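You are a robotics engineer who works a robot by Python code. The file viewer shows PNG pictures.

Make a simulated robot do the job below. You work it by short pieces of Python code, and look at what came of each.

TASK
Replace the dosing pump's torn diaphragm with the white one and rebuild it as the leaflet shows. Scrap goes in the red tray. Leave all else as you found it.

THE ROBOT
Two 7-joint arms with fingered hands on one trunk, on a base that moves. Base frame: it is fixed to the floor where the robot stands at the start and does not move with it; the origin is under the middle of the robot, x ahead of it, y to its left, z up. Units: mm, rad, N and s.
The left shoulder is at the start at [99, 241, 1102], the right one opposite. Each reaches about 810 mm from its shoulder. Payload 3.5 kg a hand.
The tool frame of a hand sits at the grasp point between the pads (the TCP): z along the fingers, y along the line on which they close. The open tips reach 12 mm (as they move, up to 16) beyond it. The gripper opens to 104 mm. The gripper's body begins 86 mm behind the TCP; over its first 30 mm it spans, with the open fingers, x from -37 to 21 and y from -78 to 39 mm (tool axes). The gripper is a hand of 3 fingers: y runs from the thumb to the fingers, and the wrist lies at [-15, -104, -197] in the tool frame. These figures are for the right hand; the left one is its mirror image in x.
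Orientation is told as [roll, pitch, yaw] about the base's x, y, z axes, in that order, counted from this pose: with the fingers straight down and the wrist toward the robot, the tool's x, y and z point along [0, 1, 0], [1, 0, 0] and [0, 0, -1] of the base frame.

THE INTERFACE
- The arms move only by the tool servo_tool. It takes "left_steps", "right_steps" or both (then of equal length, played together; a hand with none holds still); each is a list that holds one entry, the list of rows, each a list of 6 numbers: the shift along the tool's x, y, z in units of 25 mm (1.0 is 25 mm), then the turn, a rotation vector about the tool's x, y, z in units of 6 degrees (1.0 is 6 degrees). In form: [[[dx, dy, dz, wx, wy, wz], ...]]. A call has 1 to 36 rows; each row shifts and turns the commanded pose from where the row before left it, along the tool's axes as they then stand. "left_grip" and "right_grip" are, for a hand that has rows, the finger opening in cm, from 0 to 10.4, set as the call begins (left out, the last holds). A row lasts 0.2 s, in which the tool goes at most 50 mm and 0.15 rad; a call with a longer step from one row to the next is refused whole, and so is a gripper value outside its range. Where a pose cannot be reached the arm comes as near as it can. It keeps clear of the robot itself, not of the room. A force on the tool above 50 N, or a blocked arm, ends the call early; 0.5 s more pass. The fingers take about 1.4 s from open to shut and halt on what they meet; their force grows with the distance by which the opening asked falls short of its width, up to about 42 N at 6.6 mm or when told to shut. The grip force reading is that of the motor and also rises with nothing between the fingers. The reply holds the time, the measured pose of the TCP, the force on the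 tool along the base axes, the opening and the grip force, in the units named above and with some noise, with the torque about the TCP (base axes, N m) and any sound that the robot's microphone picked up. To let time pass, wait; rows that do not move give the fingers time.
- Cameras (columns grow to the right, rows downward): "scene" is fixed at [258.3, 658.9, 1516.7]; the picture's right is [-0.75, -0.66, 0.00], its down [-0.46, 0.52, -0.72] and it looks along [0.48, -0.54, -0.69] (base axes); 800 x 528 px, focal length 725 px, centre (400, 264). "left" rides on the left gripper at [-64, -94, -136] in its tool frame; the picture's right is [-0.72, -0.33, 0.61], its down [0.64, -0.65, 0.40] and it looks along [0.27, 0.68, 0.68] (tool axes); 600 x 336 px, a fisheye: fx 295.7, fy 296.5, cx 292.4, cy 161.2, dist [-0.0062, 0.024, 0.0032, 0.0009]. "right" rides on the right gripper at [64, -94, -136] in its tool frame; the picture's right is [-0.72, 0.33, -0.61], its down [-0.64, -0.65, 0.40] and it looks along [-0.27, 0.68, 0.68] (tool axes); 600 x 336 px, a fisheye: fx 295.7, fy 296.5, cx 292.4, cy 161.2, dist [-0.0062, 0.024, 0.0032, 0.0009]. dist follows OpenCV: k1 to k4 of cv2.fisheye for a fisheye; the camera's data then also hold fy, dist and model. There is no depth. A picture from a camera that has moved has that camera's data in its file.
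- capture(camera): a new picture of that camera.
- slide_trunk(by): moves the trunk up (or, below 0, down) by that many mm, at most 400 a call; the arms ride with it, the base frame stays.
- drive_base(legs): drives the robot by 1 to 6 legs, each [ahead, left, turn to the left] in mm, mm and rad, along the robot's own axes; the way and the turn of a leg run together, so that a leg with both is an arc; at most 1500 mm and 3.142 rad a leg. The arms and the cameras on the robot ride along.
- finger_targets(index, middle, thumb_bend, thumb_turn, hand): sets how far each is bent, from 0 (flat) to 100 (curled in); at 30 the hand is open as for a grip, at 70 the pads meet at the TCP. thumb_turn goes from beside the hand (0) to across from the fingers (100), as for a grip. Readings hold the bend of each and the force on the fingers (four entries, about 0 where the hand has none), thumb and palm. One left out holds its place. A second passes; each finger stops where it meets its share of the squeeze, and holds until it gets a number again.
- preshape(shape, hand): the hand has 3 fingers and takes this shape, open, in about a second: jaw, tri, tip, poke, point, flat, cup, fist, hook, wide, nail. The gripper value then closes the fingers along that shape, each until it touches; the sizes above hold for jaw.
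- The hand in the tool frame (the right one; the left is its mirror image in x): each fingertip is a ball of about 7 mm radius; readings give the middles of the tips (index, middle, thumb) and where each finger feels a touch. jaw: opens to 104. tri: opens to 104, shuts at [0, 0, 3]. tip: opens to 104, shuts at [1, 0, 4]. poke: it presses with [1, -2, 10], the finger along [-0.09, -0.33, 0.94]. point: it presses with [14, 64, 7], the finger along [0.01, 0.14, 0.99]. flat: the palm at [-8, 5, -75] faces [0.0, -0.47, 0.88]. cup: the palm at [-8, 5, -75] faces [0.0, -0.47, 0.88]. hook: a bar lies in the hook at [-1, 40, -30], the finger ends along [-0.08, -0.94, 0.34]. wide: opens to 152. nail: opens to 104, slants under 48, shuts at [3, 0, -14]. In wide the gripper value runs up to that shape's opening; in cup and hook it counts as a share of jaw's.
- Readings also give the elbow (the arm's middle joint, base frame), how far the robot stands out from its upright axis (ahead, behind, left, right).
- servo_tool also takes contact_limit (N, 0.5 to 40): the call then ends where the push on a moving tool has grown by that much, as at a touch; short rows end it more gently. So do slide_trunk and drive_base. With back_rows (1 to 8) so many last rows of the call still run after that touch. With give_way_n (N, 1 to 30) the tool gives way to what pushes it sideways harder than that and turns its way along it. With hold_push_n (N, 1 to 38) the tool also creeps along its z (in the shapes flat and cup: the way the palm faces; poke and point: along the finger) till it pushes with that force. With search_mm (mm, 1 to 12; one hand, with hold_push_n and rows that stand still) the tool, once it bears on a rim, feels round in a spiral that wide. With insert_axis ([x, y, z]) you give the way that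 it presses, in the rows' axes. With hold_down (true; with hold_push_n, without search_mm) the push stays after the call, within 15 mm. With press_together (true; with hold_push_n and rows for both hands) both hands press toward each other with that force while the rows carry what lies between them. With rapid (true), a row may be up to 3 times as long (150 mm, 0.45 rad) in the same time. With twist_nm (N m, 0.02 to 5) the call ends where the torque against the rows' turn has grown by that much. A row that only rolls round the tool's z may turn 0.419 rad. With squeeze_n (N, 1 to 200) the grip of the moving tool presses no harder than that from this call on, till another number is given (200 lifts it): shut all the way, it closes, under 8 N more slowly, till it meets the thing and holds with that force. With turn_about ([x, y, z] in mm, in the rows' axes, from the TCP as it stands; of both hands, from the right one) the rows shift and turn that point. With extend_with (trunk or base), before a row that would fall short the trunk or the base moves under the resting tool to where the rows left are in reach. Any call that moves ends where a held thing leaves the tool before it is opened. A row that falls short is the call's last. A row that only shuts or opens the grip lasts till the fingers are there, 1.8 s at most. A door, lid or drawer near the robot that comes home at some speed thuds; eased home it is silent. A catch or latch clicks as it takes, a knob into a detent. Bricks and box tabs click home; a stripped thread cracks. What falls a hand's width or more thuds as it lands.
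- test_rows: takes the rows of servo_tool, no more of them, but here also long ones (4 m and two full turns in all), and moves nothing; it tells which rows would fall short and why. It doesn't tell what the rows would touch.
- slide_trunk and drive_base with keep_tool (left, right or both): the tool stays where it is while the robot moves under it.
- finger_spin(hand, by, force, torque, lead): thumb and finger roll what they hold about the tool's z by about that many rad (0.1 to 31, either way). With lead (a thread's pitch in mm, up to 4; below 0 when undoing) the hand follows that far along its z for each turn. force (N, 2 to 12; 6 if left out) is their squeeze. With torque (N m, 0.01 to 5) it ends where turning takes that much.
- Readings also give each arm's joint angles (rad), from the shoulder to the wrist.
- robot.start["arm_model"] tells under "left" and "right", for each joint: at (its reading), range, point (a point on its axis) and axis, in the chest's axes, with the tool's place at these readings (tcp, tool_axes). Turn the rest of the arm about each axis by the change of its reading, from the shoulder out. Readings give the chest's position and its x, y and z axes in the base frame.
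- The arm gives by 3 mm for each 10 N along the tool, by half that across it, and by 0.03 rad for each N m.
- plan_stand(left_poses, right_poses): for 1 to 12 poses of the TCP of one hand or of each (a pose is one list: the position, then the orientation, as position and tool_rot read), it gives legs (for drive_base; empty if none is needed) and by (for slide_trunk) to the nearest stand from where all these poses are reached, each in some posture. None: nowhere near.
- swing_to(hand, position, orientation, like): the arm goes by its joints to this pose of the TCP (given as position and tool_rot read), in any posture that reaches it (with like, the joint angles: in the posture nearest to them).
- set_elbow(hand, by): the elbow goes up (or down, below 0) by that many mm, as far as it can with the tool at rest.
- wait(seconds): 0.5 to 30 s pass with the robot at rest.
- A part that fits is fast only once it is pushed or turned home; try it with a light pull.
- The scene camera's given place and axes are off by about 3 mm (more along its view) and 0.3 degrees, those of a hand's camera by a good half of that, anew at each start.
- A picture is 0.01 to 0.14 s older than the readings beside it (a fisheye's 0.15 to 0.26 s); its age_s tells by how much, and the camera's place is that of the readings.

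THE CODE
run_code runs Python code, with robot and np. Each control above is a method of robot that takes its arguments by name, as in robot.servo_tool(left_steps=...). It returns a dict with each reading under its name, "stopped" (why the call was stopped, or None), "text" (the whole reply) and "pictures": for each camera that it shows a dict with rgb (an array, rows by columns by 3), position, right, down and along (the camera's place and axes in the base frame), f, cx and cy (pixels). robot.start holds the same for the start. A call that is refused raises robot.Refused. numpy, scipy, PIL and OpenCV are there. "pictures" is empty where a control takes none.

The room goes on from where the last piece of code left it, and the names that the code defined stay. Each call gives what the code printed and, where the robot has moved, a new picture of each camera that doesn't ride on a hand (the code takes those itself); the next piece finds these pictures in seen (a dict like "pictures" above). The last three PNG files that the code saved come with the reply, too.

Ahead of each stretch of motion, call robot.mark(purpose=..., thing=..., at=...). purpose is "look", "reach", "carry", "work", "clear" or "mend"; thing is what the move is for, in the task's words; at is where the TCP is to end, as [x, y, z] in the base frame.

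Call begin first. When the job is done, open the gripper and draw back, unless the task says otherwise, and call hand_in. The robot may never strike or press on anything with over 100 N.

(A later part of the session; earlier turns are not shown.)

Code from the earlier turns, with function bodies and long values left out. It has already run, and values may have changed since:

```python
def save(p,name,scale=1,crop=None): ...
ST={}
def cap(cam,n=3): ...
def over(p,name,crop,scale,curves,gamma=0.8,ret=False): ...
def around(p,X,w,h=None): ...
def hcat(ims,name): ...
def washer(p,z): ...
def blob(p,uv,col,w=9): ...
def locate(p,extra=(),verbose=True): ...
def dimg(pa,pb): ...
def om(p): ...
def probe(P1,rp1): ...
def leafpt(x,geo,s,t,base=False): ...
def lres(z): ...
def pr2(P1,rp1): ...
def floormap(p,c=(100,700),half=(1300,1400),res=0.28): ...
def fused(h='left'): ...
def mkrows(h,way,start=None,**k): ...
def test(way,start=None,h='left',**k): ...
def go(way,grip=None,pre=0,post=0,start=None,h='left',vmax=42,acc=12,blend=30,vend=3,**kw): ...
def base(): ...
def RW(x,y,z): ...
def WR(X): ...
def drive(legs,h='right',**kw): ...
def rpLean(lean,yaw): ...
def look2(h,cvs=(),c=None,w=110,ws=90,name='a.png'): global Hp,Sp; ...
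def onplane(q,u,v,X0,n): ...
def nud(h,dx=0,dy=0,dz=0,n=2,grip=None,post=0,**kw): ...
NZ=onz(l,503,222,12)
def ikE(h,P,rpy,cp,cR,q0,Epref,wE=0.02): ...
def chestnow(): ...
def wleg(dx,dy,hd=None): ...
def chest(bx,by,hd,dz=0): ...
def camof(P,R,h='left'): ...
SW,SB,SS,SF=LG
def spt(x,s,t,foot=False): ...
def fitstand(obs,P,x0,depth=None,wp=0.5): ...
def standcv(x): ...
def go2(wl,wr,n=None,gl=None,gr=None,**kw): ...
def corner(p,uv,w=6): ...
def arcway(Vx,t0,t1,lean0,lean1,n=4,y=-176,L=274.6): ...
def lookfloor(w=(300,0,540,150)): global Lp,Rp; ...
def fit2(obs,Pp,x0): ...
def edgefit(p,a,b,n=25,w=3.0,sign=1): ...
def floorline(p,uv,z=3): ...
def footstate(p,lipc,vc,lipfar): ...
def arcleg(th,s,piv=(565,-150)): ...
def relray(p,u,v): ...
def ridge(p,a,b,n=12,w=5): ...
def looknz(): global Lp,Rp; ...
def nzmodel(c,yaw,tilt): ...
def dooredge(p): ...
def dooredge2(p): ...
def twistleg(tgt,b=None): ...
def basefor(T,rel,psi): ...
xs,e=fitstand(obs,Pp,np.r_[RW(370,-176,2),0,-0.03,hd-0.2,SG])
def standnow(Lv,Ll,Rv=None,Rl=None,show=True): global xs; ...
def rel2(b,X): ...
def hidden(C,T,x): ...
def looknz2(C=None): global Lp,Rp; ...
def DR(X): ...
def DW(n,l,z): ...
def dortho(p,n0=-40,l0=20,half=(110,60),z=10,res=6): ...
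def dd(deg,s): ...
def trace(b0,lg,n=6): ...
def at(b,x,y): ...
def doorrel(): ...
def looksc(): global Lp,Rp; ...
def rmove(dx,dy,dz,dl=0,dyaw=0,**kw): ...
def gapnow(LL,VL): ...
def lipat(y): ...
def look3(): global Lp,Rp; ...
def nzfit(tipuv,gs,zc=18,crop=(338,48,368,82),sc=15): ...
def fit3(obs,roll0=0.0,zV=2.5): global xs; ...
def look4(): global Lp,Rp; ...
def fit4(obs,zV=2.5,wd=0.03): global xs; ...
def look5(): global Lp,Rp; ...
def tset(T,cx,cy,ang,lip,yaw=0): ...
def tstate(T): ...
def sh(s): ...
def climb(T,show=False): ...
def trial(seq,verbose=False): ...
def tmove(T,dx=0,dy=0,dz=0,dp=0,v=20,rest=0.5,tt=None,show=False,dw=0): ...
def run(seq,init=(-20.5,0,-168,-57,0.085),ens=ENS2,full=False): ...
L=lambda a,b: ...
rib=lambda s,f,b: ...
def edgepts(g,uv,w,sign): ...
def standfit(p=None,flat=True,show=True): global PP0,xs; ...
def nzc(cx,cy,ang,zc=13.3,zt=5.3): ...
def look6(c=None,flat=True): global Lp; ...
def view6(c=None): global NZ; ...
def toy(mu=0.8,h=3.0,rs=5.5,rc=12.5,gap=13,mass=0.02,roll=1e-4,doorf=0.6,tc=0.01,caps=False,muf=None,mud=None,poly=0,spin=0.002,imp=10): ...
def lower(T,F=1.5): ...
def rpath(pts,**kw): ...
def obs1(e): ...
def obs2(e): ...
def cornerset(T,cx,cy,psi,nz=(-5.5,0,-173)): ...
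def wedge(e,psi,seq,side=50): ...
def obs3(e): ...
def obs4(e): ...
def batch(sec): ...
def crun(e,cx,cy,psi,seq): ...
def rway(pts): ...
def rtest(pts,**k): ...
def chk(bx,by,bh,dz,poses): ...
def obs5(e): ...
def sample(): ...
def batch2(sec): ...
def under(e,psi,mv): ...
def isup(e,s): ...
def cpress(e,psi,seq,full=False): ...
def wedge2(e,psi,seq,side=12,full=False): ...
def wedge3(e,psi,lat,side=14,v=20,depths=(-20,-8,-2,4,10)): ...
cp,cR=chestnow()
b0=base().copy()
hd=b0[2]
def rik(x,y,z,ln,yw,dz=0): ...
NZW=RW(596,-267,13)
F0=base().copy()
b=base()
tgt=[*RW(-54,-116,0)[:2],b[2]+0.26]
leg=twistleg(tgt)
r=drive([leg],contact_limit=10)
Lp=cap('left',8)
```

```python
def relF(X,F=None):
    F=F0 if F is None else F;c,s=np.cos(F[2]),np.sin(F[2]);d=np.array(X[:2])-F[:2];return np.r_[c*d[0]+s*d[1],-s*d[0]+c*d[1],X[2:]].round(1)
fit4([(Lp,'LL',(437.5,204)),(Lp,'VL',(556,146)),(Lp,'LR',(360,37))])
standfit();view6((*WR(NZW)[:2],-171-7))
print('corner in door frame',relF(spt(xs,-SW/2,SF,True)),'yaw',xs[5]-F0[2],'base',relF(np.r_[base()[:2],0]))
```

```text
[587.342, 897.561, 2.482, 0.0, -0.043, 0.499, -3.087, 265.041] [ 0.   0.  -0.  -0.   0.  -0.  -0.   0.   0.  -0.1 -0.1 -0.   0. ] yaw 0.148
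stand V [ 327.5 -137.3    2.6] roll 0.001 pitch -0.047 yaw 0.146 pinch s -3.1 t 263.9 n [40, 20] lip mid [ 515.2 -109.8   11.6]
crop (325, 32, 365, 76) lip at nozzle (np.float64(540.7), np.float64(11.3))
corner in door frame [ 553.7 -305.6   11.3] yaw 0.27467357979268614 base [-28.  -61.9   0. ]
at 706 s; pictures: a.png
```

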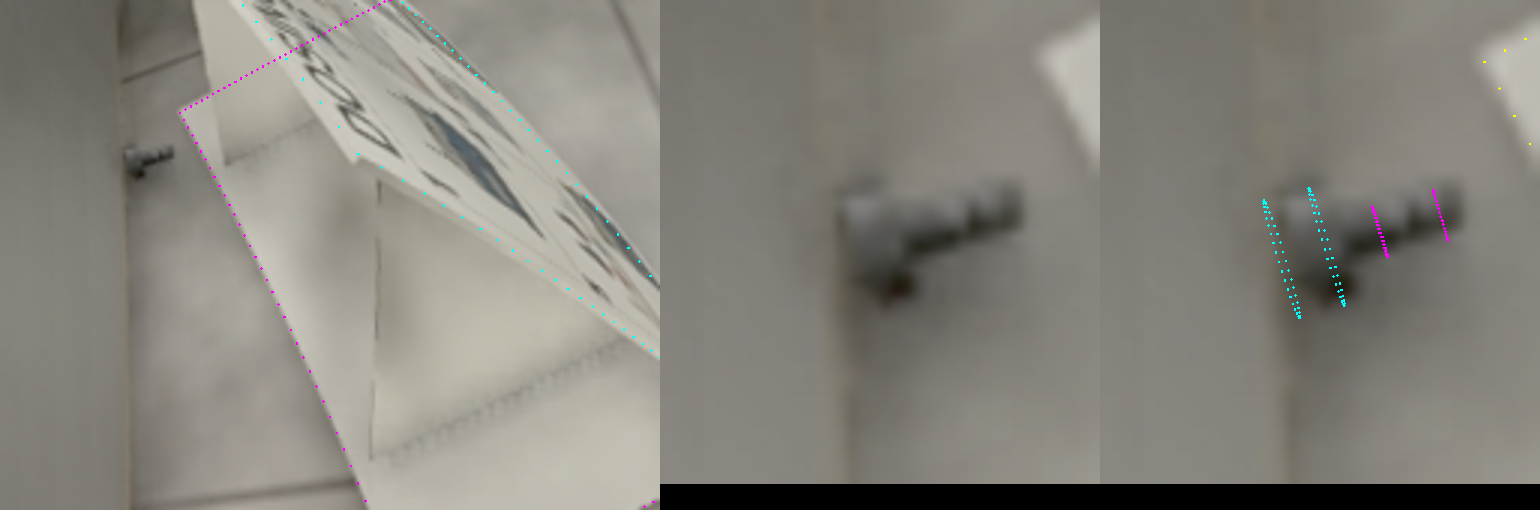

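```python
r=rpath([(-19,-3,9,0,0),(-22,3,19,0,0)],vmax=8,blend=5,post=3,contact_limit=10)
Lp=cap('left',8);save(Lp,'b.png',2)
xs[5]+=0.08;xs[4]=-0.12;xs[2]=9
standfit(flat=False);view6((*WR(NZW)[:2],-178))
print('corner in door frame',relF(spt(xs,-SW/2,SF,True)),'yaw',xs[5]-F0[2])
```

```text
t 708.5 stop: None | P [678.6, 954.0, 257.4] rot [0.001, 0.364, 0.649] F [0.2, 0.8, -1.7] T [-0.04, -0.03, -0.04] gap 0.0 gf 32.0 
    tips [[5.2, -3.3, 1.5], [-8.9, -2.0, -0.1], [-2.4, -14.0, 4.1]] ff [20.9, 12.4, 0.1, 0.1, 32.6, 0.0]
    > left_mean force: [-0.05, -0.06, -0.03]
    > right_mean force: [0.08, 0.2, -2.07]
    > right_touch: [[5.0, -6.7, 0.9], [-11.4, -7.5, 0.8], [-2.2, -8.1, 4.6]]
    > right joints allow a turn about the tool's z of: [1.222, -0.524]
    > stops so far: 1
    rows 6 camP [677.5 954.3 257.6] [0.0014, 0.3626, 0.6505] q [1.133, 0.325, -1.969, 1.152, -2.754, 0.656, -1.756] elbow [669.2, 749.4, 695.9]
[572.0, 240.0, 391.0, 388.0] [ 430.6 -116.6  257.5]
stand V [ 320.  -140.6   16.2] roll 0.001 pitch -0.097 yaw 0.234 pinch s -3.9 t 263.7 n [2, 20] lip mid [503.8 -96.8  34.5]
crop (325, 32, 365, 76) lip at nozzle (np.float64(548.4), np.float64(34.3))
corner in door frame [ 558.3 -288.4   34.3] yaw 0.36303762708017195
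at 709 s; pictures: scene, b.png, a.png
```

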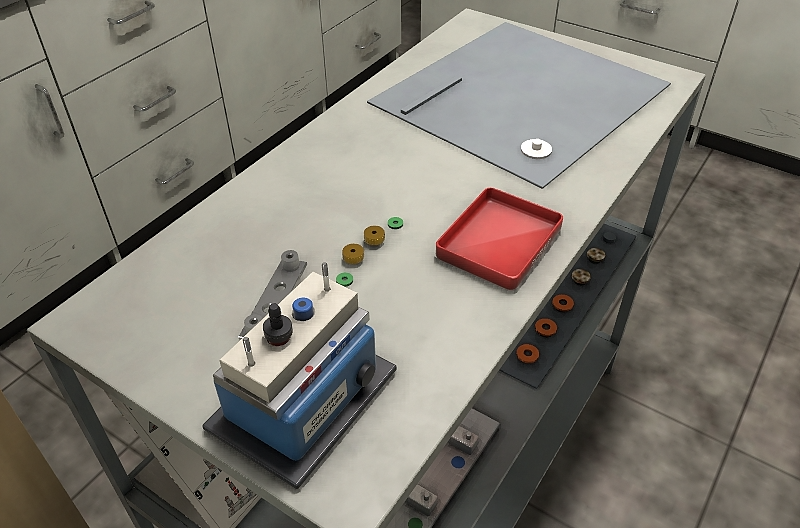

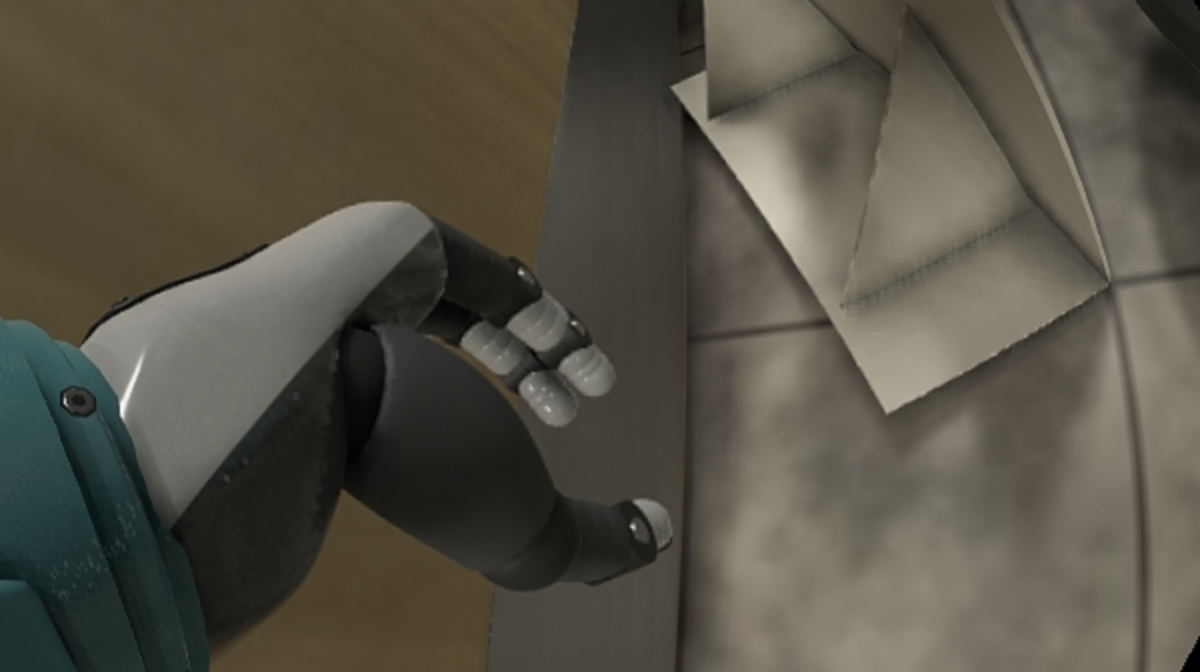

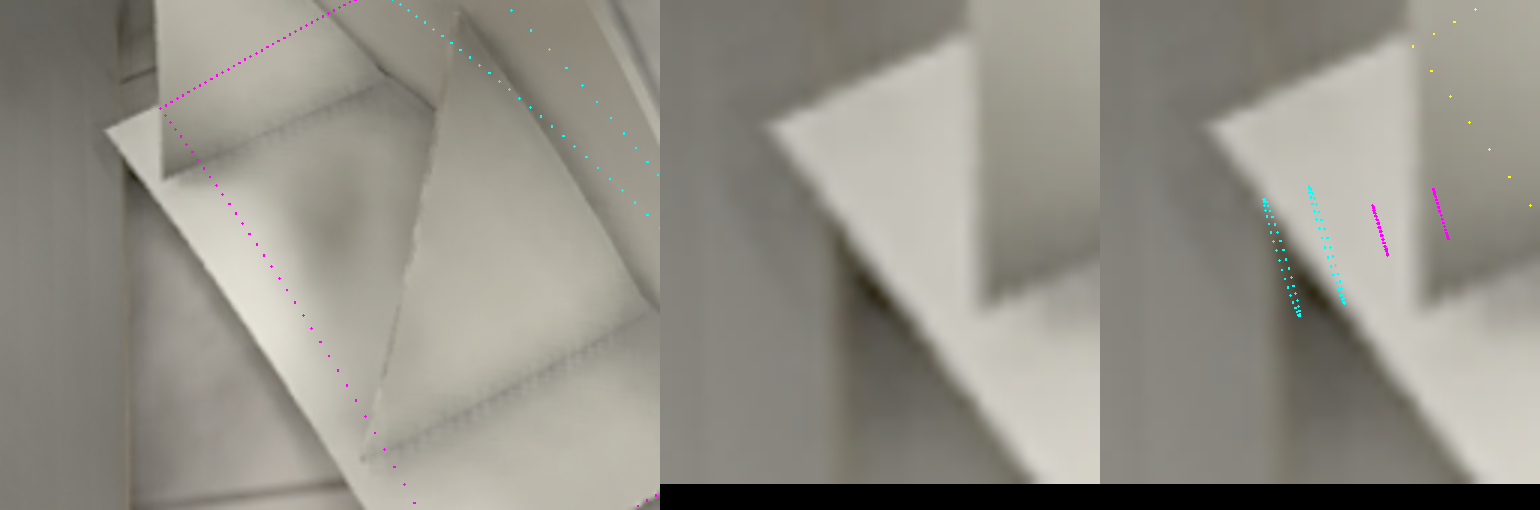

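```python
fit4([(Lp,'LL',(444,207)),(Lp,'VL',(555,142.3)),(Lp,'LR',(334.8,43.4))],zV=None,wd=0.3)
for k,a in dict(LR=(-SW/2,SF,True),LL=(SW/2,SF,True),VL=(SW/2,0),VR=(-SW/2,0)).items(): print(k,relF(spt(xs,*a)),WR(spt(xs,*a)))
print('yaw door frame',xs[5]-F0[2],'door',dooredge2(cap('scene')))
```

```text
[614.023, 907.482, 1.785, -0.006, -0.242, 0.646, -4.847, 266.973] [ 0.1  0.2 -0.3 -0.2  0.3  0.1 -0.2 -0.1  0.4 -0.1 -0.3] yaw 0.295
LR [ 595.  -268.3   48.7] [ 591.3 -284.9   48.7]
LL [423.5 112.9  46. ] [470.3 115.3  46. ]
VL [255.6  37.1   0.5] [293.9  61.7   0.5]
VR [ 427.  -344.2    3.1] [ 414.9 -338.5    3.1]
yaw door frame 0.4241525027852656 door [84.2  6.9 19.7 32.7 45.6 74.2 71.6 84.5]
at 709 s; pictures: none, as the robot has not moved
```

```python
r=rpath([(-2,0,6,0.03,0),(-22,-4,12,0.2,0)],vmax=8,blend=4,post=4,contact_limit=10)
Lp=cap('left',8);save(Lp,'b.png',2)
```

```text
t 711.5 stop: None | P [658.9, 942.1, 270.3] rot [0.005, 0.569, 0.649] F [-0.2, 0.3, -2.5] T [0.04, -0.1, 0.02] gap 0.0 gf 31.7 
    tips [[5.3, -4.4, 1.3], [-10.3, -2.0, 1.2], [-3.0, -13.8, 4.0]] ff [20.9, 12.9, 0.1, 0.0, 32.5, 0.0]
    > left_mean force: [-0.13, -0.12, -0.14]
    > right_mean force: [-0.28, 0.15, -2.54]
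    > right_touch: [[5.3, -6.4, 0.7], [-12.0, -6.3, 3.0], [-3.2, -10.4, 3.1]]
    > right joints allow a turn about the tool's z of: [1.047, -0.349]
    > stops so far: 1
    rows 10 camP [656.8 942.2 268.3] [0.0046, 0.5706, 0.6485] q [1.211, 0.291, -2.026, 1.145, -2.346, 0.714, -2.005] elbow [683.2, 765.3, 704.3]
[572.0, 240.0, 391.0, 379.0] [ 407.5 -120.9  269.3]
at 712 s; pictures: scene, b.png
```

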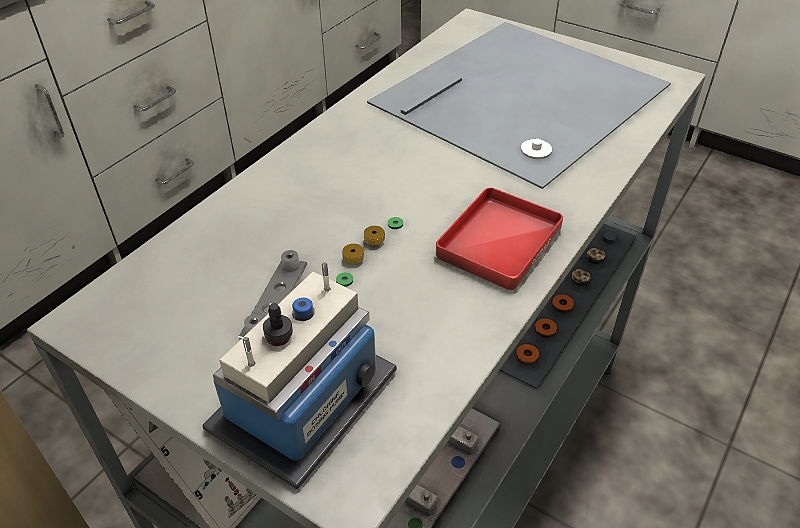

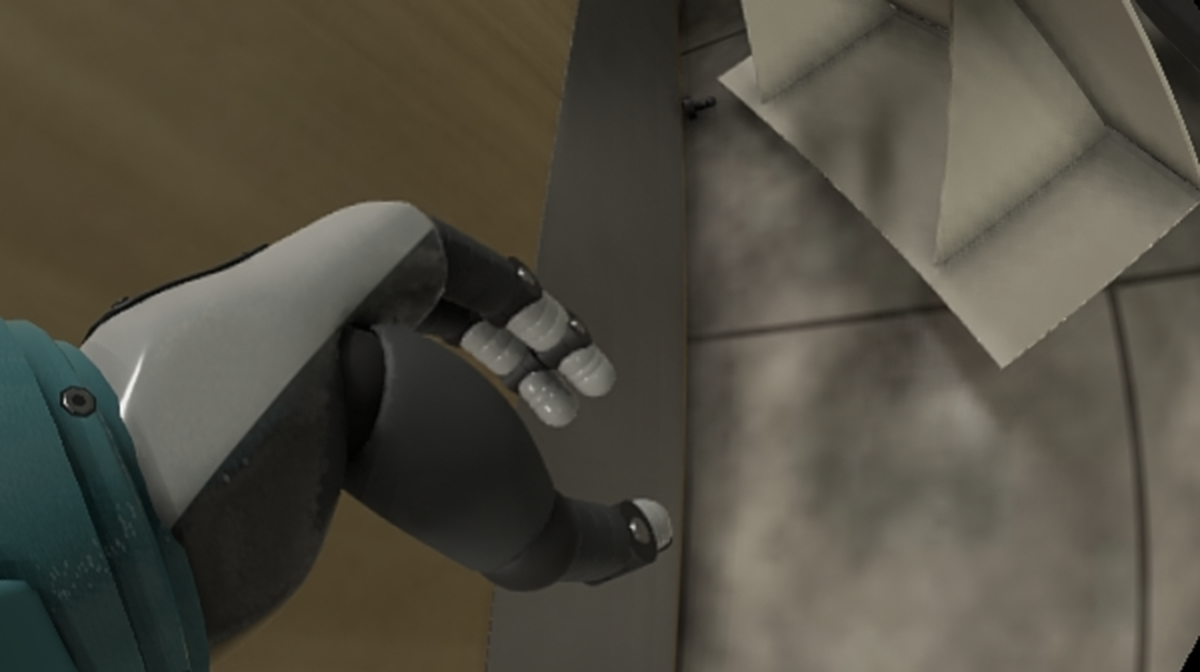

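```python
def rep():
    for k,a in dict(LR=(-SW/2,SF,True),LL=(SW/2,SF,True),VL=(SW/2,0),VR=(-SW/2,0)).items(): print(k,relF(spt(xs,*a)),WR(spt(xs,*a)))
    V=WR(xs[:3]);a=xs[5]-base()[2];print('yaw door frame %.3f pitch %.3f roll %.3f'%(xs[5]-F0[2],xs[4],xs[3]),'V line from base %.0f'%(V[0]*np.cos(a)+V[1]*np.sin(a)),'TCP',relF(fused('right')[0]))
fit4([(Lp,'LL',(501.3,183.8)),(Lp,'VL',(601,100)),(Lp,'LR',(358.8,39.3))],zV=None,wd=0.3);rep()
```

```text
[557.97, 874.0, 26.466, 0.045, -0.086, 0.709, -4.904, 268.872] [-0.1  0.5 -0.1 -0.4  0.1 -0.  -0.4 -0.3 -0.1 -0.1  0.3] yaw 0.358
LR [ 544.9 -269.4   33.4] [ 541.4 -279.6   33.4]
LL [347.9  98.8  52.1] [393.5 111.   52.1]
VL [180.8  10.3  35.8] [216.3  44.7  35.8]
VR [ 377.7 -358.    17.1] [ 364.3 -345.9   17.1]
yaw door frame 0.487 pitch -0.086 roll 0.045 V line from base 219 TCP [ 391.7 -129.4  269.3]
at 712 s; pictures: none, as the robot has not moved
```

```python
def dpath(pts,**kw):
    a=F0[2]-base()[2];c,s=np.cos(a),np.sin(a)
    return rpath([(c*p[0]-s*p[1],s*p[0]+c*p[1],*p[2:]) for p in pts],**kw)
r=dpath([(13,-8,-21,0),(30,0,-33,0)],vmax=6,blend=4,post=3,contact_limit=5)
Lp=cap('left',8);save(Lp,'b.png',2)
```

```text
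t 714.3 stop: None | P [688.5, 949.9, 237.0] rot [0.0, 0.571, 0.645] F [0.7, 0.8, -1.6] T [-0.1, -0.05, -0.11] gap 0.0 gf 32.1 
    tips [[5.3, -4.4, 1.3], [-10.3, -2.0, 1.2], [-2.0, -13.2, 3.7]] ff [23.0, 9.6, 0.1, 0.0, 32.0, 0.0]
    > left_mean force: [-0.2, -0.17, -0.01]
    > right_mean force: [0.02, -0.45, -1.39]
    > right_touch: [[5.2, -6.5, 1.0], [-11.8, -7.5, 2.2], [-2.3, -9.5, 3.9]]
    > right joints allow a turn about the tool's z of: [0.698, -0.175]
    > stops so far: 1
    rows 9 camP [687.5 949.1 237. ] [0.0016, 0.5749, 0.6466] q [1.141, 0.14, -2.002, 0.742, -2.082, 0.579, -2.334] elbow [656.5, 801.6, 691.9]
[572.0, 240.0, 391.0, 332.0] [ 438.4 -124.4  237. ]
at 714 s; pictures: scene, b.png
```

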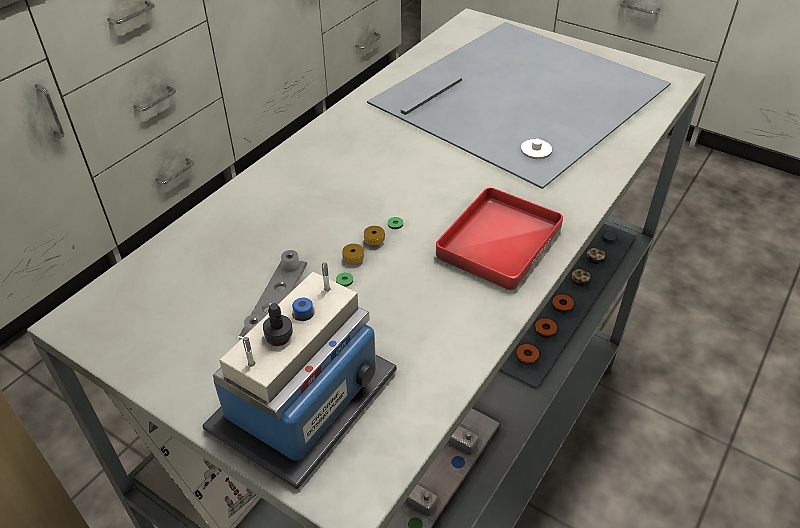

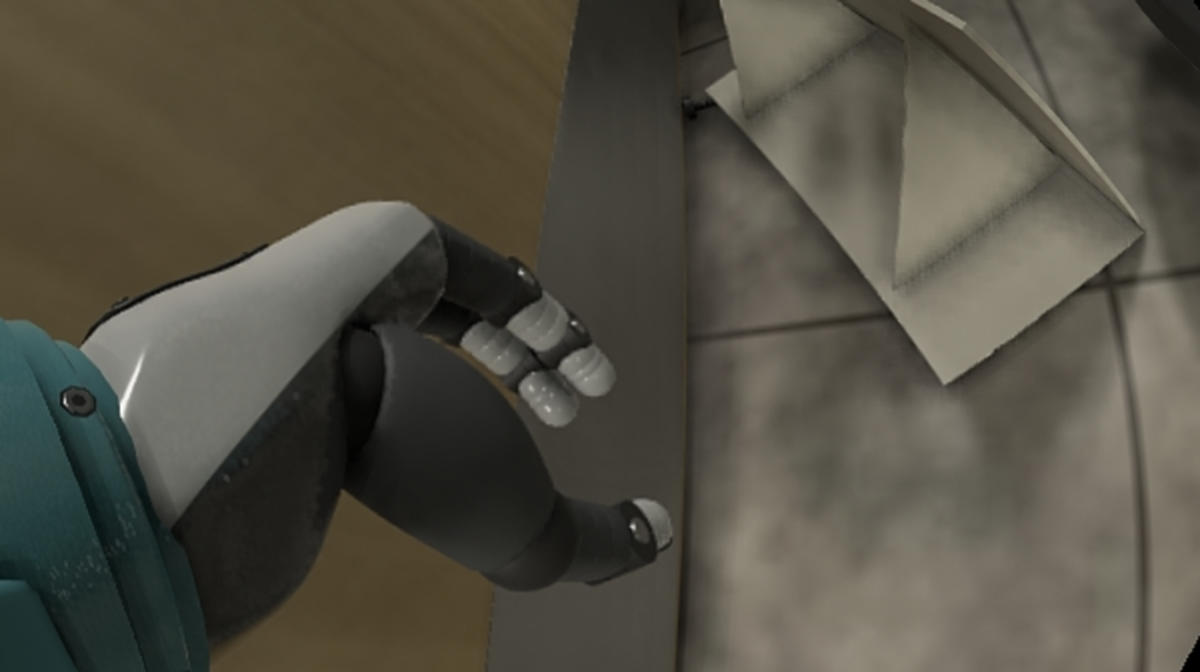

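```python
fit4([(Lp,'LL',(472.7,192)),(Lp,'VL',(572,116.3)),(Lp,'LR',(352.6,45.3))],zV=None,wd=0.3);rep()
Lp=cap('left',14)
def view7(c=None,w=20,h=22,sc=11):
    global NZ
    NZ=c or NZ;a=F0[2]-base()[2];X=WR(np.r_[F0[:2]+np.array([[np.cos(F0[2]),-np.sin(F0[2])],[np.sin(F0[2]),np.cos(F0[2])]])@np.array(NZ[:2]),0]);cc=(X[0],X[1],NZ[2]+np.degrees(a),*NZ[3:])
    cr=around(Lp,RW(X[0]-8,X[1],10),w,h)
    hcat([over(Lp,None,(320,0,590,210),2.3,standcv(xs),gamma=0.5),over(Lp,None,cr,sc,[],gamma=0.45),over(Lp,None,cr,sc,nzc(*cc)+standcv(xs)[1:],gamma=0.45)],'a.png');print('crop',cr)
view7((593,-269,-172))
```

```text
[589.618, 870.73, -0.259, -0.003, -0.054, 0.681, -3.266, 267.481] [ 0.1  0.4 -0.4 -0.2  0.3 -0.  -0.2 -0.1  0.3 -0.1 -0.2] yaw 0.33
LR [ 571.9 -287.5   10.6] [ 565.9 -301.    10.6]
LL [386.9  87.4   9.4] [430.6  94.6   9.4]
VL [216.9   3.4  -0.9] [251.3  33.2  -0.9]
VR [ 401.9 -371.5    0.3] [ 386.5 -362.3    0.3]
yaw door frame 0.459 pitch -0.054 roll -0.003 V line from base 249 TCP [ 422.7 -128.8  237. ]
crop (328, 30, 368, 74)
at 714 s; pictures: a.png
```

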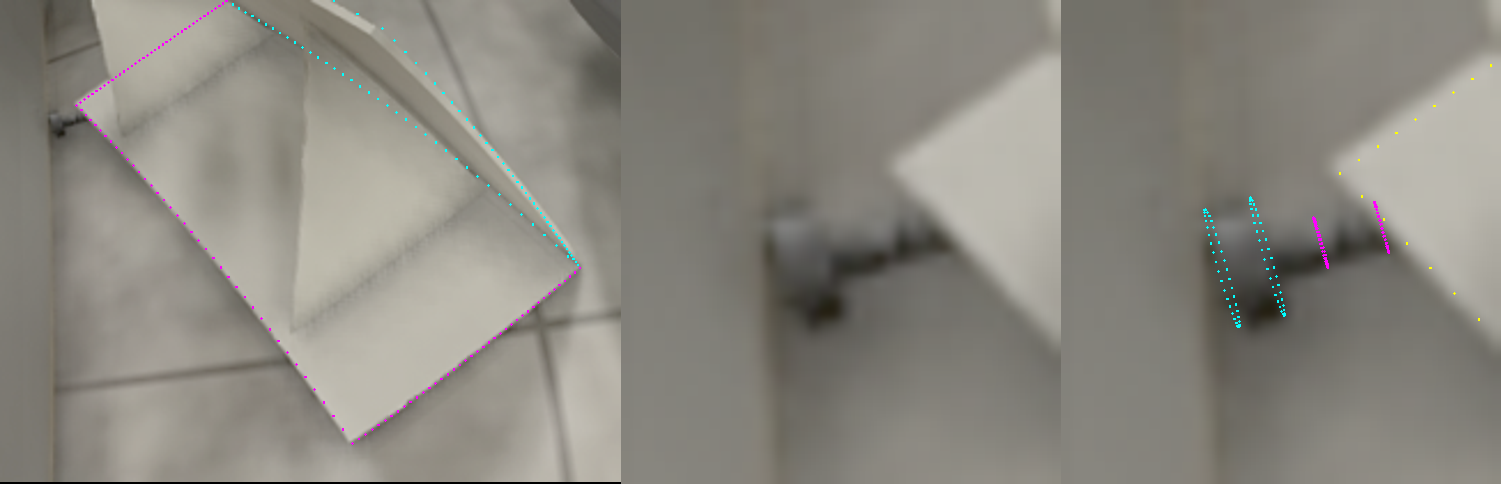

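```python
r=dpath([(-6,-3,10,0),(-23,-2,10,0),(-23,-2,4.5,0),(-6,6,-6.5,0)],vmax=5,blend=3,post=3,contact_limit=6)
Lp=cap('left',12);xs[4]=0;xs[2]=2.5;xs[7]=263.5;standfit();rep();view7()
```

```text
t 717.5 stop: None | P [681.3, 952.4, 231.5] rot [-0.001, 0.573, 0.646] F [1.5, -0.8, 0.6] T [-0.16, -0.03, -0.03] gap 0.0 gf 32.1 
    tips [[5.3, -4.4, 1.3], [-9.2, -1.8, 0.7], [-2.0, -13.2, 3.7]] ff [23.3, 9.2, 0.0, 0.1, 32.0, 0.0]
    > left_mean force: [0.13, -0.01, -0.14]
    > right_mean force: [1.18, -0.34, 0.06]
    > right_touch: [[4.4, -7.1, 0.6], [-10.5, -6.7, 1.0], [-2.4, -10.2, 4.3]]
    > right joints allow a turn about the tool's z of: [0.524, 0.0]
    > stops so far: 1
    rows 12 camP [680.8 952.8 230.8] [0.0002, 0.5758, 0.6468] q [1.121, 0.11, -2.004, 0.696, -2.075, 0.571, -2.344] elbow [649.8, 809.1, 686.2]
[572.0, 240.0, 391.0, 323.0] [ 432.9 -119.1  231.2]
stand V [ 304.  -161.5    2.5] roll 0.001 pitch -0.004 yaw 0.331 pinch s -2.7 t 263.8 n [40, 20] lip mid [483.6 -99.9   3.2]
LR [ 557.2 -286.     2.9] [ 551.5 -297.6    2.9]
LL [371.7  88.7   3.5] [415.7  97.8   3.5]
VL [201.5   4.4   2.8] [236.2  36.2   2.8]
VR [ 387.  -370.2    2.2] [ 371.9 -359.2    2.2]
yaw door frame 0.460 pitch -0.004 roll 0.001 V line from base 235 TCP [ 416.6 -124.3  231.2]
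crop (327, 30, 367, 74)
at 718 s; pictures: scene, a.png
```

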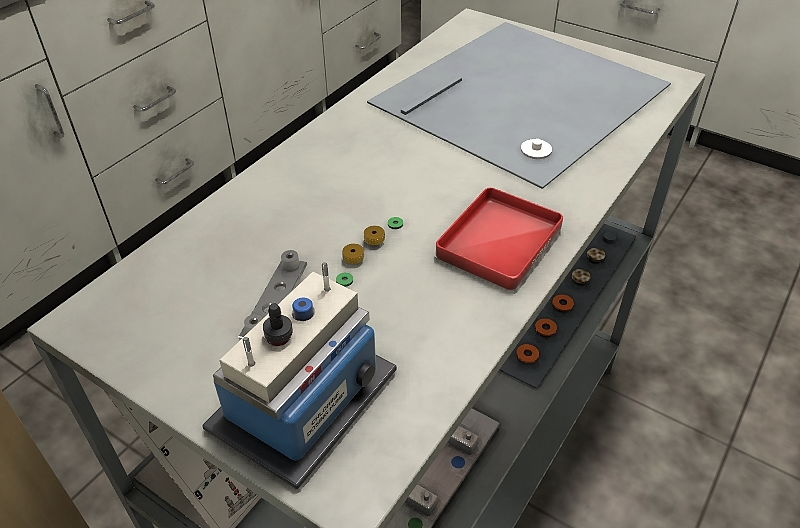

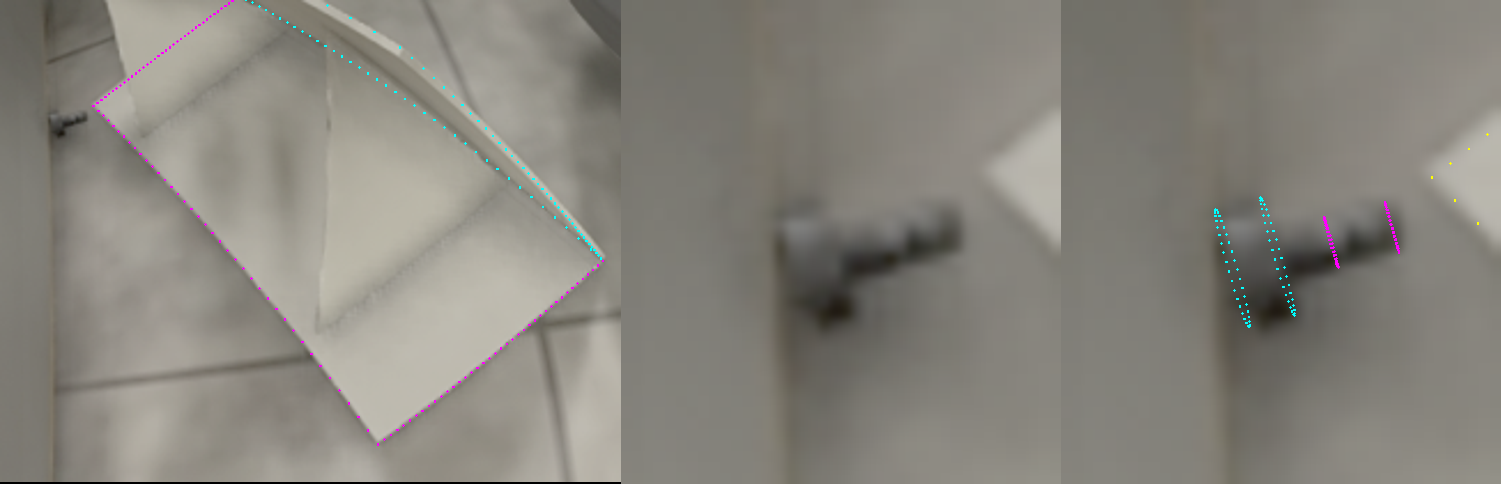

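```python
r=dpath([(26,-8,0.3,-0.11,0.03)],vmax=4,post=2,contact_limit=8)
Lp=cap('left',12);print('door',dooredge2(cap('scene'))[[1,2,3,4,6,7]]);standfit();rep();view7((594,-268,-178,13.3,8.3))
```

```text
t 720.1 stop: None | P [706.8, 951.4, 231.4] rot [-0.003, 0.461, 0.676] F [-1.3, 0.1, -0.1] T [-0.15, 0.05, -0.16] gap 0.0 gf 32.2 
    tips [[5.0, -3.2, 1.1], [-9.2, -1.8, 0.7], [-2.0, -13.2, 3.7]] ff [24.8, 7.5, 0.0, 0.0, 32.6, 0.1]
    > left_mean force: [0.14, -0.02, 0.24]
    > right_mean force: [-1.18, -0.53, -0.01]
    > right_touch: [[5.1, -7.1, 1.5], [-10.3, -6.6, 0.7], [-1.7, -11.0, 3.7]]
    > right joints allow a turn about the tool's z of: [0.698, 0.0]
    > stops so far: 1
    rows 10 camP [707.1 951.2 231.5] [-0.0006, 0.4606, 0.6767] q [1.138, 0.161, -2.025, 0.745, -2.243, 0.478, -2.217] elbow [659.2, 793.1, 691.3]
[572.0, 240.0, 391.0, 339.0] [ 456.7 -129.2  231.5]
door [ 6.9 19.7 32.7 45.6 71.5 84.5]
stand V [ 325.5 -172.3    2.6] roll 0.001 pitch 0.006 yaw 0.321 pinch s -2.3 t 264.2 n [40, 20] lip mid [ 505.7 -112.4    1.5]
LR [ 578.9 -296.5    1.3] [ 571.6 -310.7    1.3]
LL [397.   79.9   1.6] [439.7  85.9   1.6]
VL [226.   -2.7   2.7] [259.5  26.    2.7]
VR [ 407.9 -379.1    2.4] [ 391.5 -370.7    2.4]
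yaw door frame 0.450 pitch 0.006 roll 0.001 V line from base 254 TCP [ 441.6 -131.2  231.5]
crop (327, 31, 367, 75)
at 720 s; pictures: scene, a.png
```

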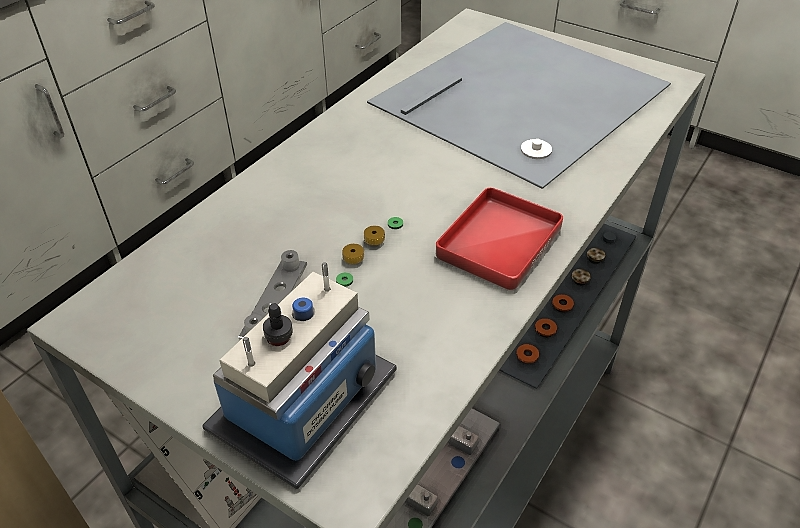

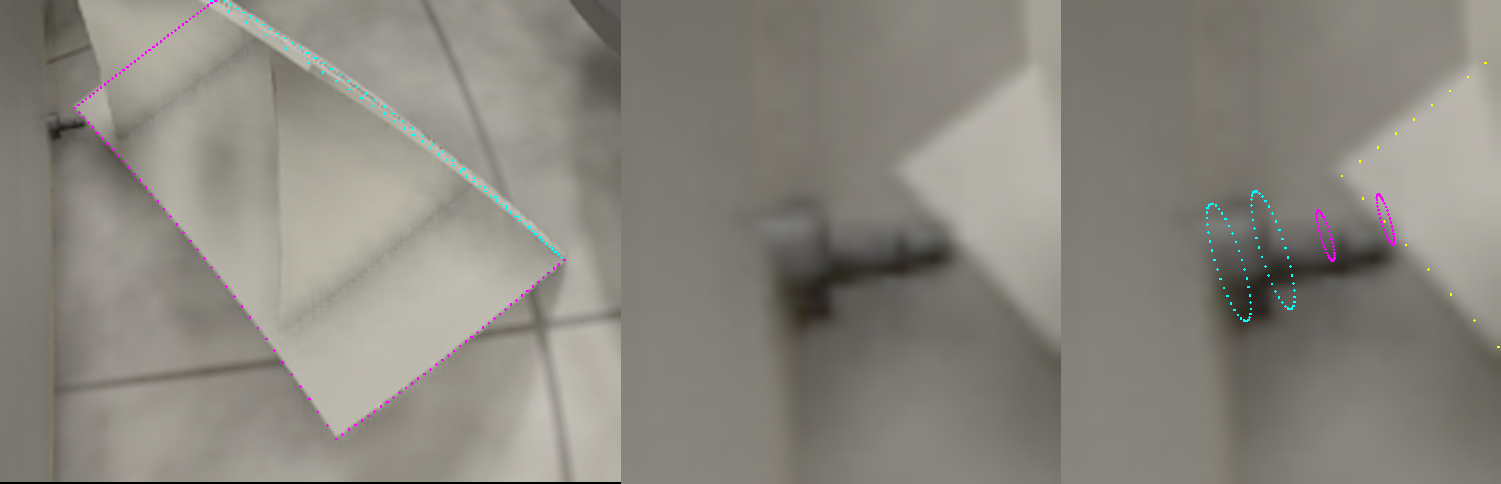

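```python
r=dpath([(19,-6,0.3,-0.05,0.015)],vmax=3,post=3,contact_limit=8)
Lp=cap('left',12);print('door',dooredge2(cap('scene'))[[1,2,3,4,6,7]]);standfit();rep();view7((596,-266,-180,13.3,8.3))
```

```text
t 722.3 stop: None | P [728.4, 951.0, 232.0] rot [-0.001, 0.409, 0.687] F [-2.3, -0.7, 3.2] T [-0.15, 0.16, -0.1] gap 0.0 gf 31.6 
    tips [[5.0, -3.2, 1.1], [-9.2, -1.8, 0.7], [-1.7, -13.7, 3.8]] ff [24.2, 7.1, 0.1, 0.0, 34.4, 0.0]
    > left_mean force: [-0.2, 0.12, -0.06]
    > right_mean force: [-2.1, -0.02, 3.06]
    > right_touch: [[5.0, -6.9, 0.4], [-10.5, -6.4, 0.7], [-1.0, -9.0, 5.4]]
    > right joints allow a turn about the tool's z of: [0.698, 0.0]
    > stops so far: 1
    rows 7 camP [727.  950.8 231.3] [0.0022, 0.4103, 0.6874] q [1.141, 0.166, -2.023, 0.71, -2.264, 0.421, -2.224] elbow [659.7, 793.0, 692.7]
[572.0, 240.0, 391.0, 340.0] [ 476.1 -136.7  231.6]
door [ 6.9 19.8 32.6 45.6 71.5 84.5]
stand V [ 343.7 -178.9    2.6] roll 0.001 pitch 0.009 yaw 0.317 pinch s -2.7 t 264.2 n [40, 20] lip mid [ 524.1 -119.7    0.9]
LR [ 597.2 -301.8    0.7] [ 589.2 -318.4    0.7]
LL [417.   75.4   1.1] [459.   78.9   1.1]
VL [245.7  -6.4   2.8] [278.6  19.8   2.8]
VR [ 425.9 -383.6    2.4] [ 408.8 -377.5    2.4]
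yaw door frame 0.446 pitch 0.009 roll 0.001 V line from base 271 TCP [ 461.7 -136.2  231.6]
crop (326, 32, 366, 76)
at 722 s; pictures: scene, a.png
```

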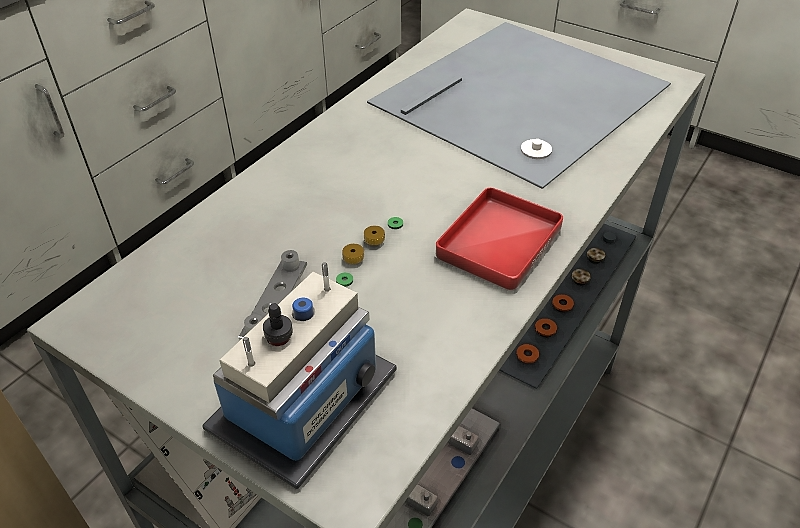

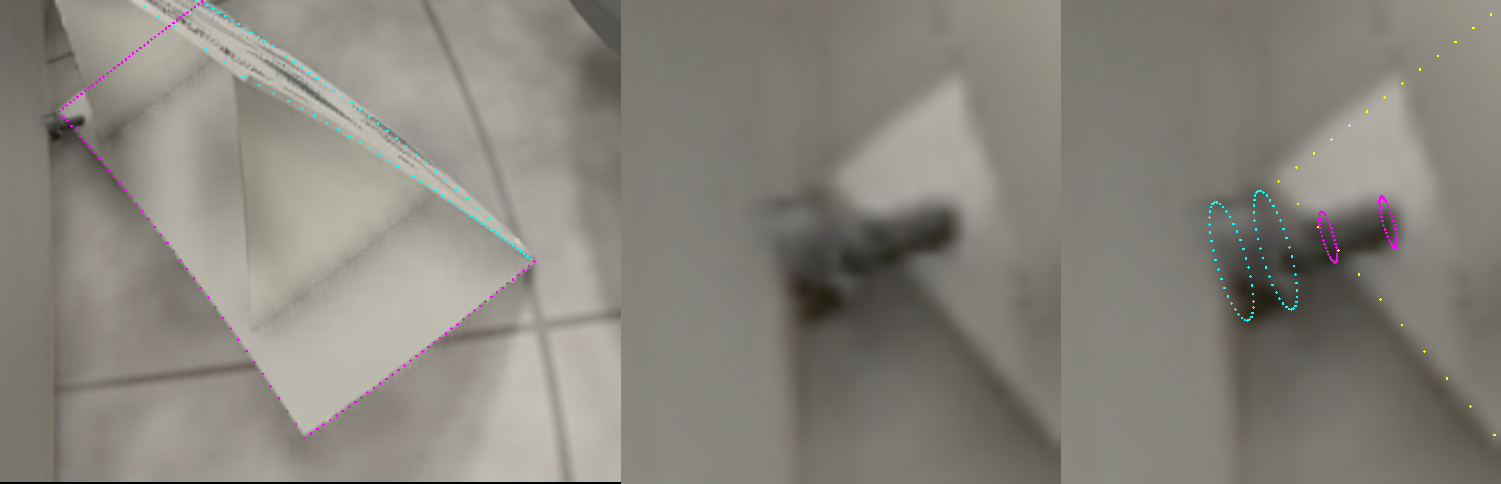

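```python
r=dpath([(23,-8,1.0,-0.04,0.01)],vmax=3,post=3,contact_limit=8)
Lp=cap('left',12);print('door',dooredge2(cap('scene'))[[1,2,3,4,6,7]]);standfit();rep();view7((596,-266,-180,16.3,8.3))
```

```text
t 724.9 stop: None | P [752.1, 947.2, 232.6] rot [0.002, 0.374, 0.698] F [-2.2, -1.1, 4.1] T [-0.18, 0.05, -0.11] gap 0.0 gf 32.1 
    tips [[5.2, -2.3, 1.3], [-9.2, -1.8, 0.7], [-1.7, -13.7, 3.8]] ff [23.2, 6.6, 0.1, 0.0, 34.2, 0.1]
    > left_mean force: [-0.38, 0.06, -0.29]
    > right_mean force: [-2.46, -0.46, 2.21]
    > right_touch: [[6.6, -6.1, 1.4], [-10.2, -7.0, 0.9], [-0.6, -10.6, 5.7]]
    > right joints allow a turn about the tool's z of: [0.698, 0.0]
    > stops so far: 1
    rows 9 camP [751.  947.3 231.9] [0.0032, 0.3739, 0.6969] q [1.147, 0.155, -2.028, 0.623, -2.152, 0.347, -2.353] elbow [658.3, 796.9, 692.4]
[572.0, 240.0, 391.0, 336.0] [ 497.2 -148.4  232.2]
door [ 5.6 18.5 31.6 44.5 70.3 83.5]
stand V [ 364.3 -186.5    2.5] roll 0.001 pitch 0.007 yaw 0.286 pinch s -2.7 t 264.2 n [37, 20] lip mid [ 546.4 -132.9    1.2]
LR [ 615.2 -314.7    1.1] [ 605.4 -333.5    1.1]
LL [446.7  67.9   1.4] [487.4  67.6   1.4]
VL [272.9  -8.6   2.7] [305.3  14.1   2.7]
VR [ 441.5 -391.2    2.4] [ 423.2 -387.     2.4]
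yaw door frame 0.415 pitch 0.007 roll 0.001 V line from base 297 TCP [ 484.2 -145.   232.2]
crop (326, 32, 366, 76)
at 725 s; pictures: scene, a.png
```

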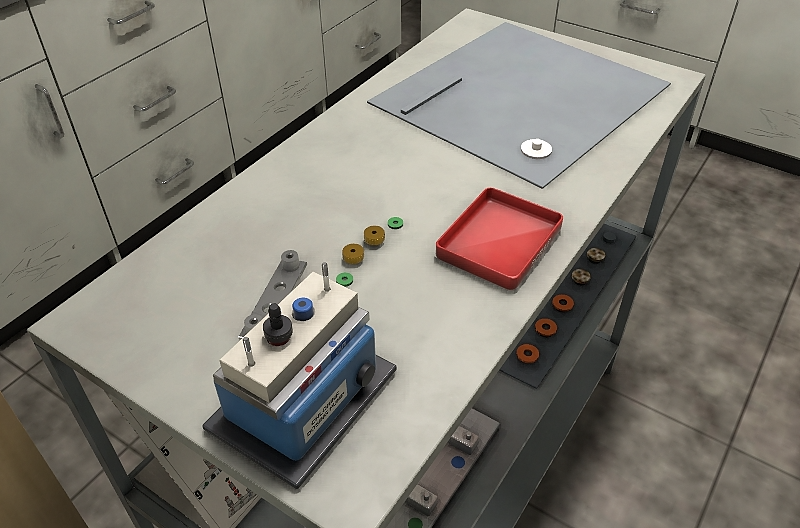

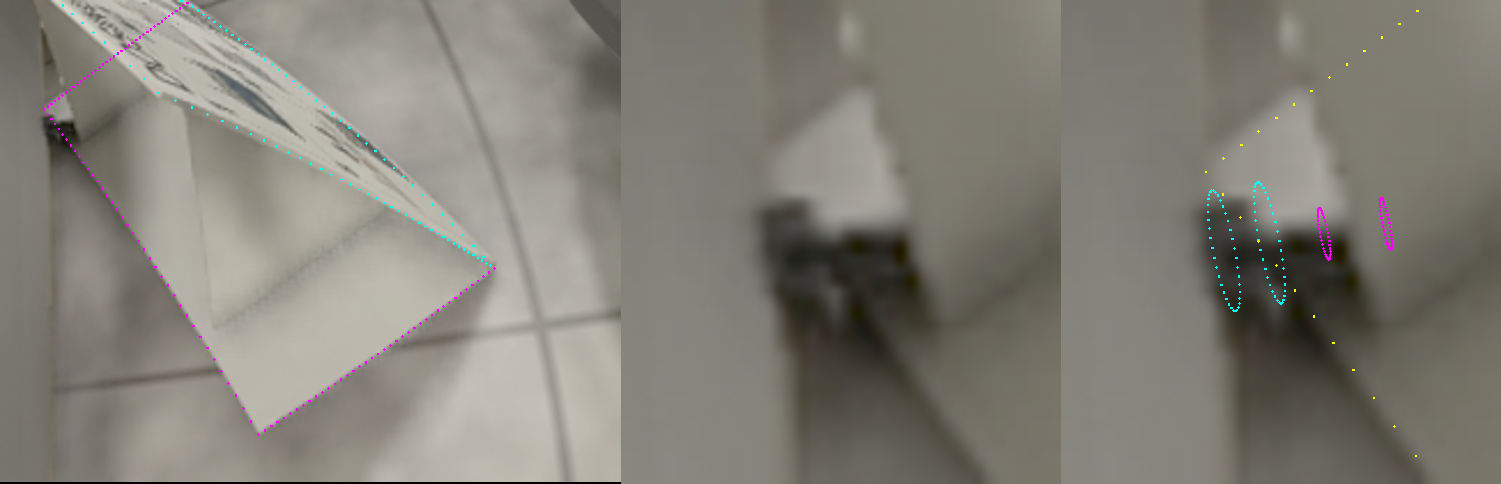

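```python
r=dpath([(11,-2,0.6,-0.03,0.015)],vmax=3,post=3,contact_limit=8)
Lp=cap('left',14);print('door',dooredge2(cap('scene'))[[1,2,3,4,6,7]]);standfit();rep();view7((599,-258,-180,16.3,8.3))
```

```text
t 726.5 stop: None | P [764.3, 948.2, 233.5] rot [0.002, 0.344, 0.711] F [-1.3, 0.1, 0.2] T [-0.12, 0.11, -0.08] gap 0.0 gf 32.1 
    tips [[7.0, -2.3, 2.6], [-9.8, -2.2, 1.9], [-1.7, -13.7, 3.8]] ff [23.9, 7.1, 0.0, 0.0, 32.1, 0.1]
    > left_mean force: [-0.07, 0.07, -0.11]
    > right_mean force: [-1.91, -0.26, 0.62]
    > right_touch: [[6.0, -5.5, 1.4], [-9.1, -6.2, 1.0], [-1.0, -9.1, 4.8]]
    > right joints allow a turn about the tool's z of: [0.698, 0.0]
    > stops so far: 1
    rows 4 camP [762.4 947.8 232.7] [0.0035, 0.3434, 0.7148] q [1.147, 0.148, -2.037, 0.583, -2.115, 0.304, -2.403] elbow [659.0, 800.6, 691.6]
[581.0, 240.0, 391.0, 333.0] [ 508.6 -151.7  233.1]
door [ 4.3 17.3 30.3 43.2 69.4 82.4]
stand V [ 375.4 -187.2    2.5] roll 0.001 pitch 0.005 yaw 0.269 pinch s -2.9 t 264.0 n [38, 20] lip mid [ 558.4 -136.7    1.6]
LR [ 624.4 -318.3    1.4] [ 614.  -338.2    1.4]
LL [462.3  67.1   1.7] [502.8  64.8   1.7]
VL [287.3  -6.6   2.7] [319.8  14.3   2.7]
VR [ 449.4 -391.9    2.3] [ 431.  -388.7    2.3]
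yaw door frame 0.398 pitch 0.005 roll 0.001 V line from base 312 TCP [ 495.9 -146.9  233.1]
crop (325, 35, 365, 79)
at 727 s; pictures: scene, a.png
```

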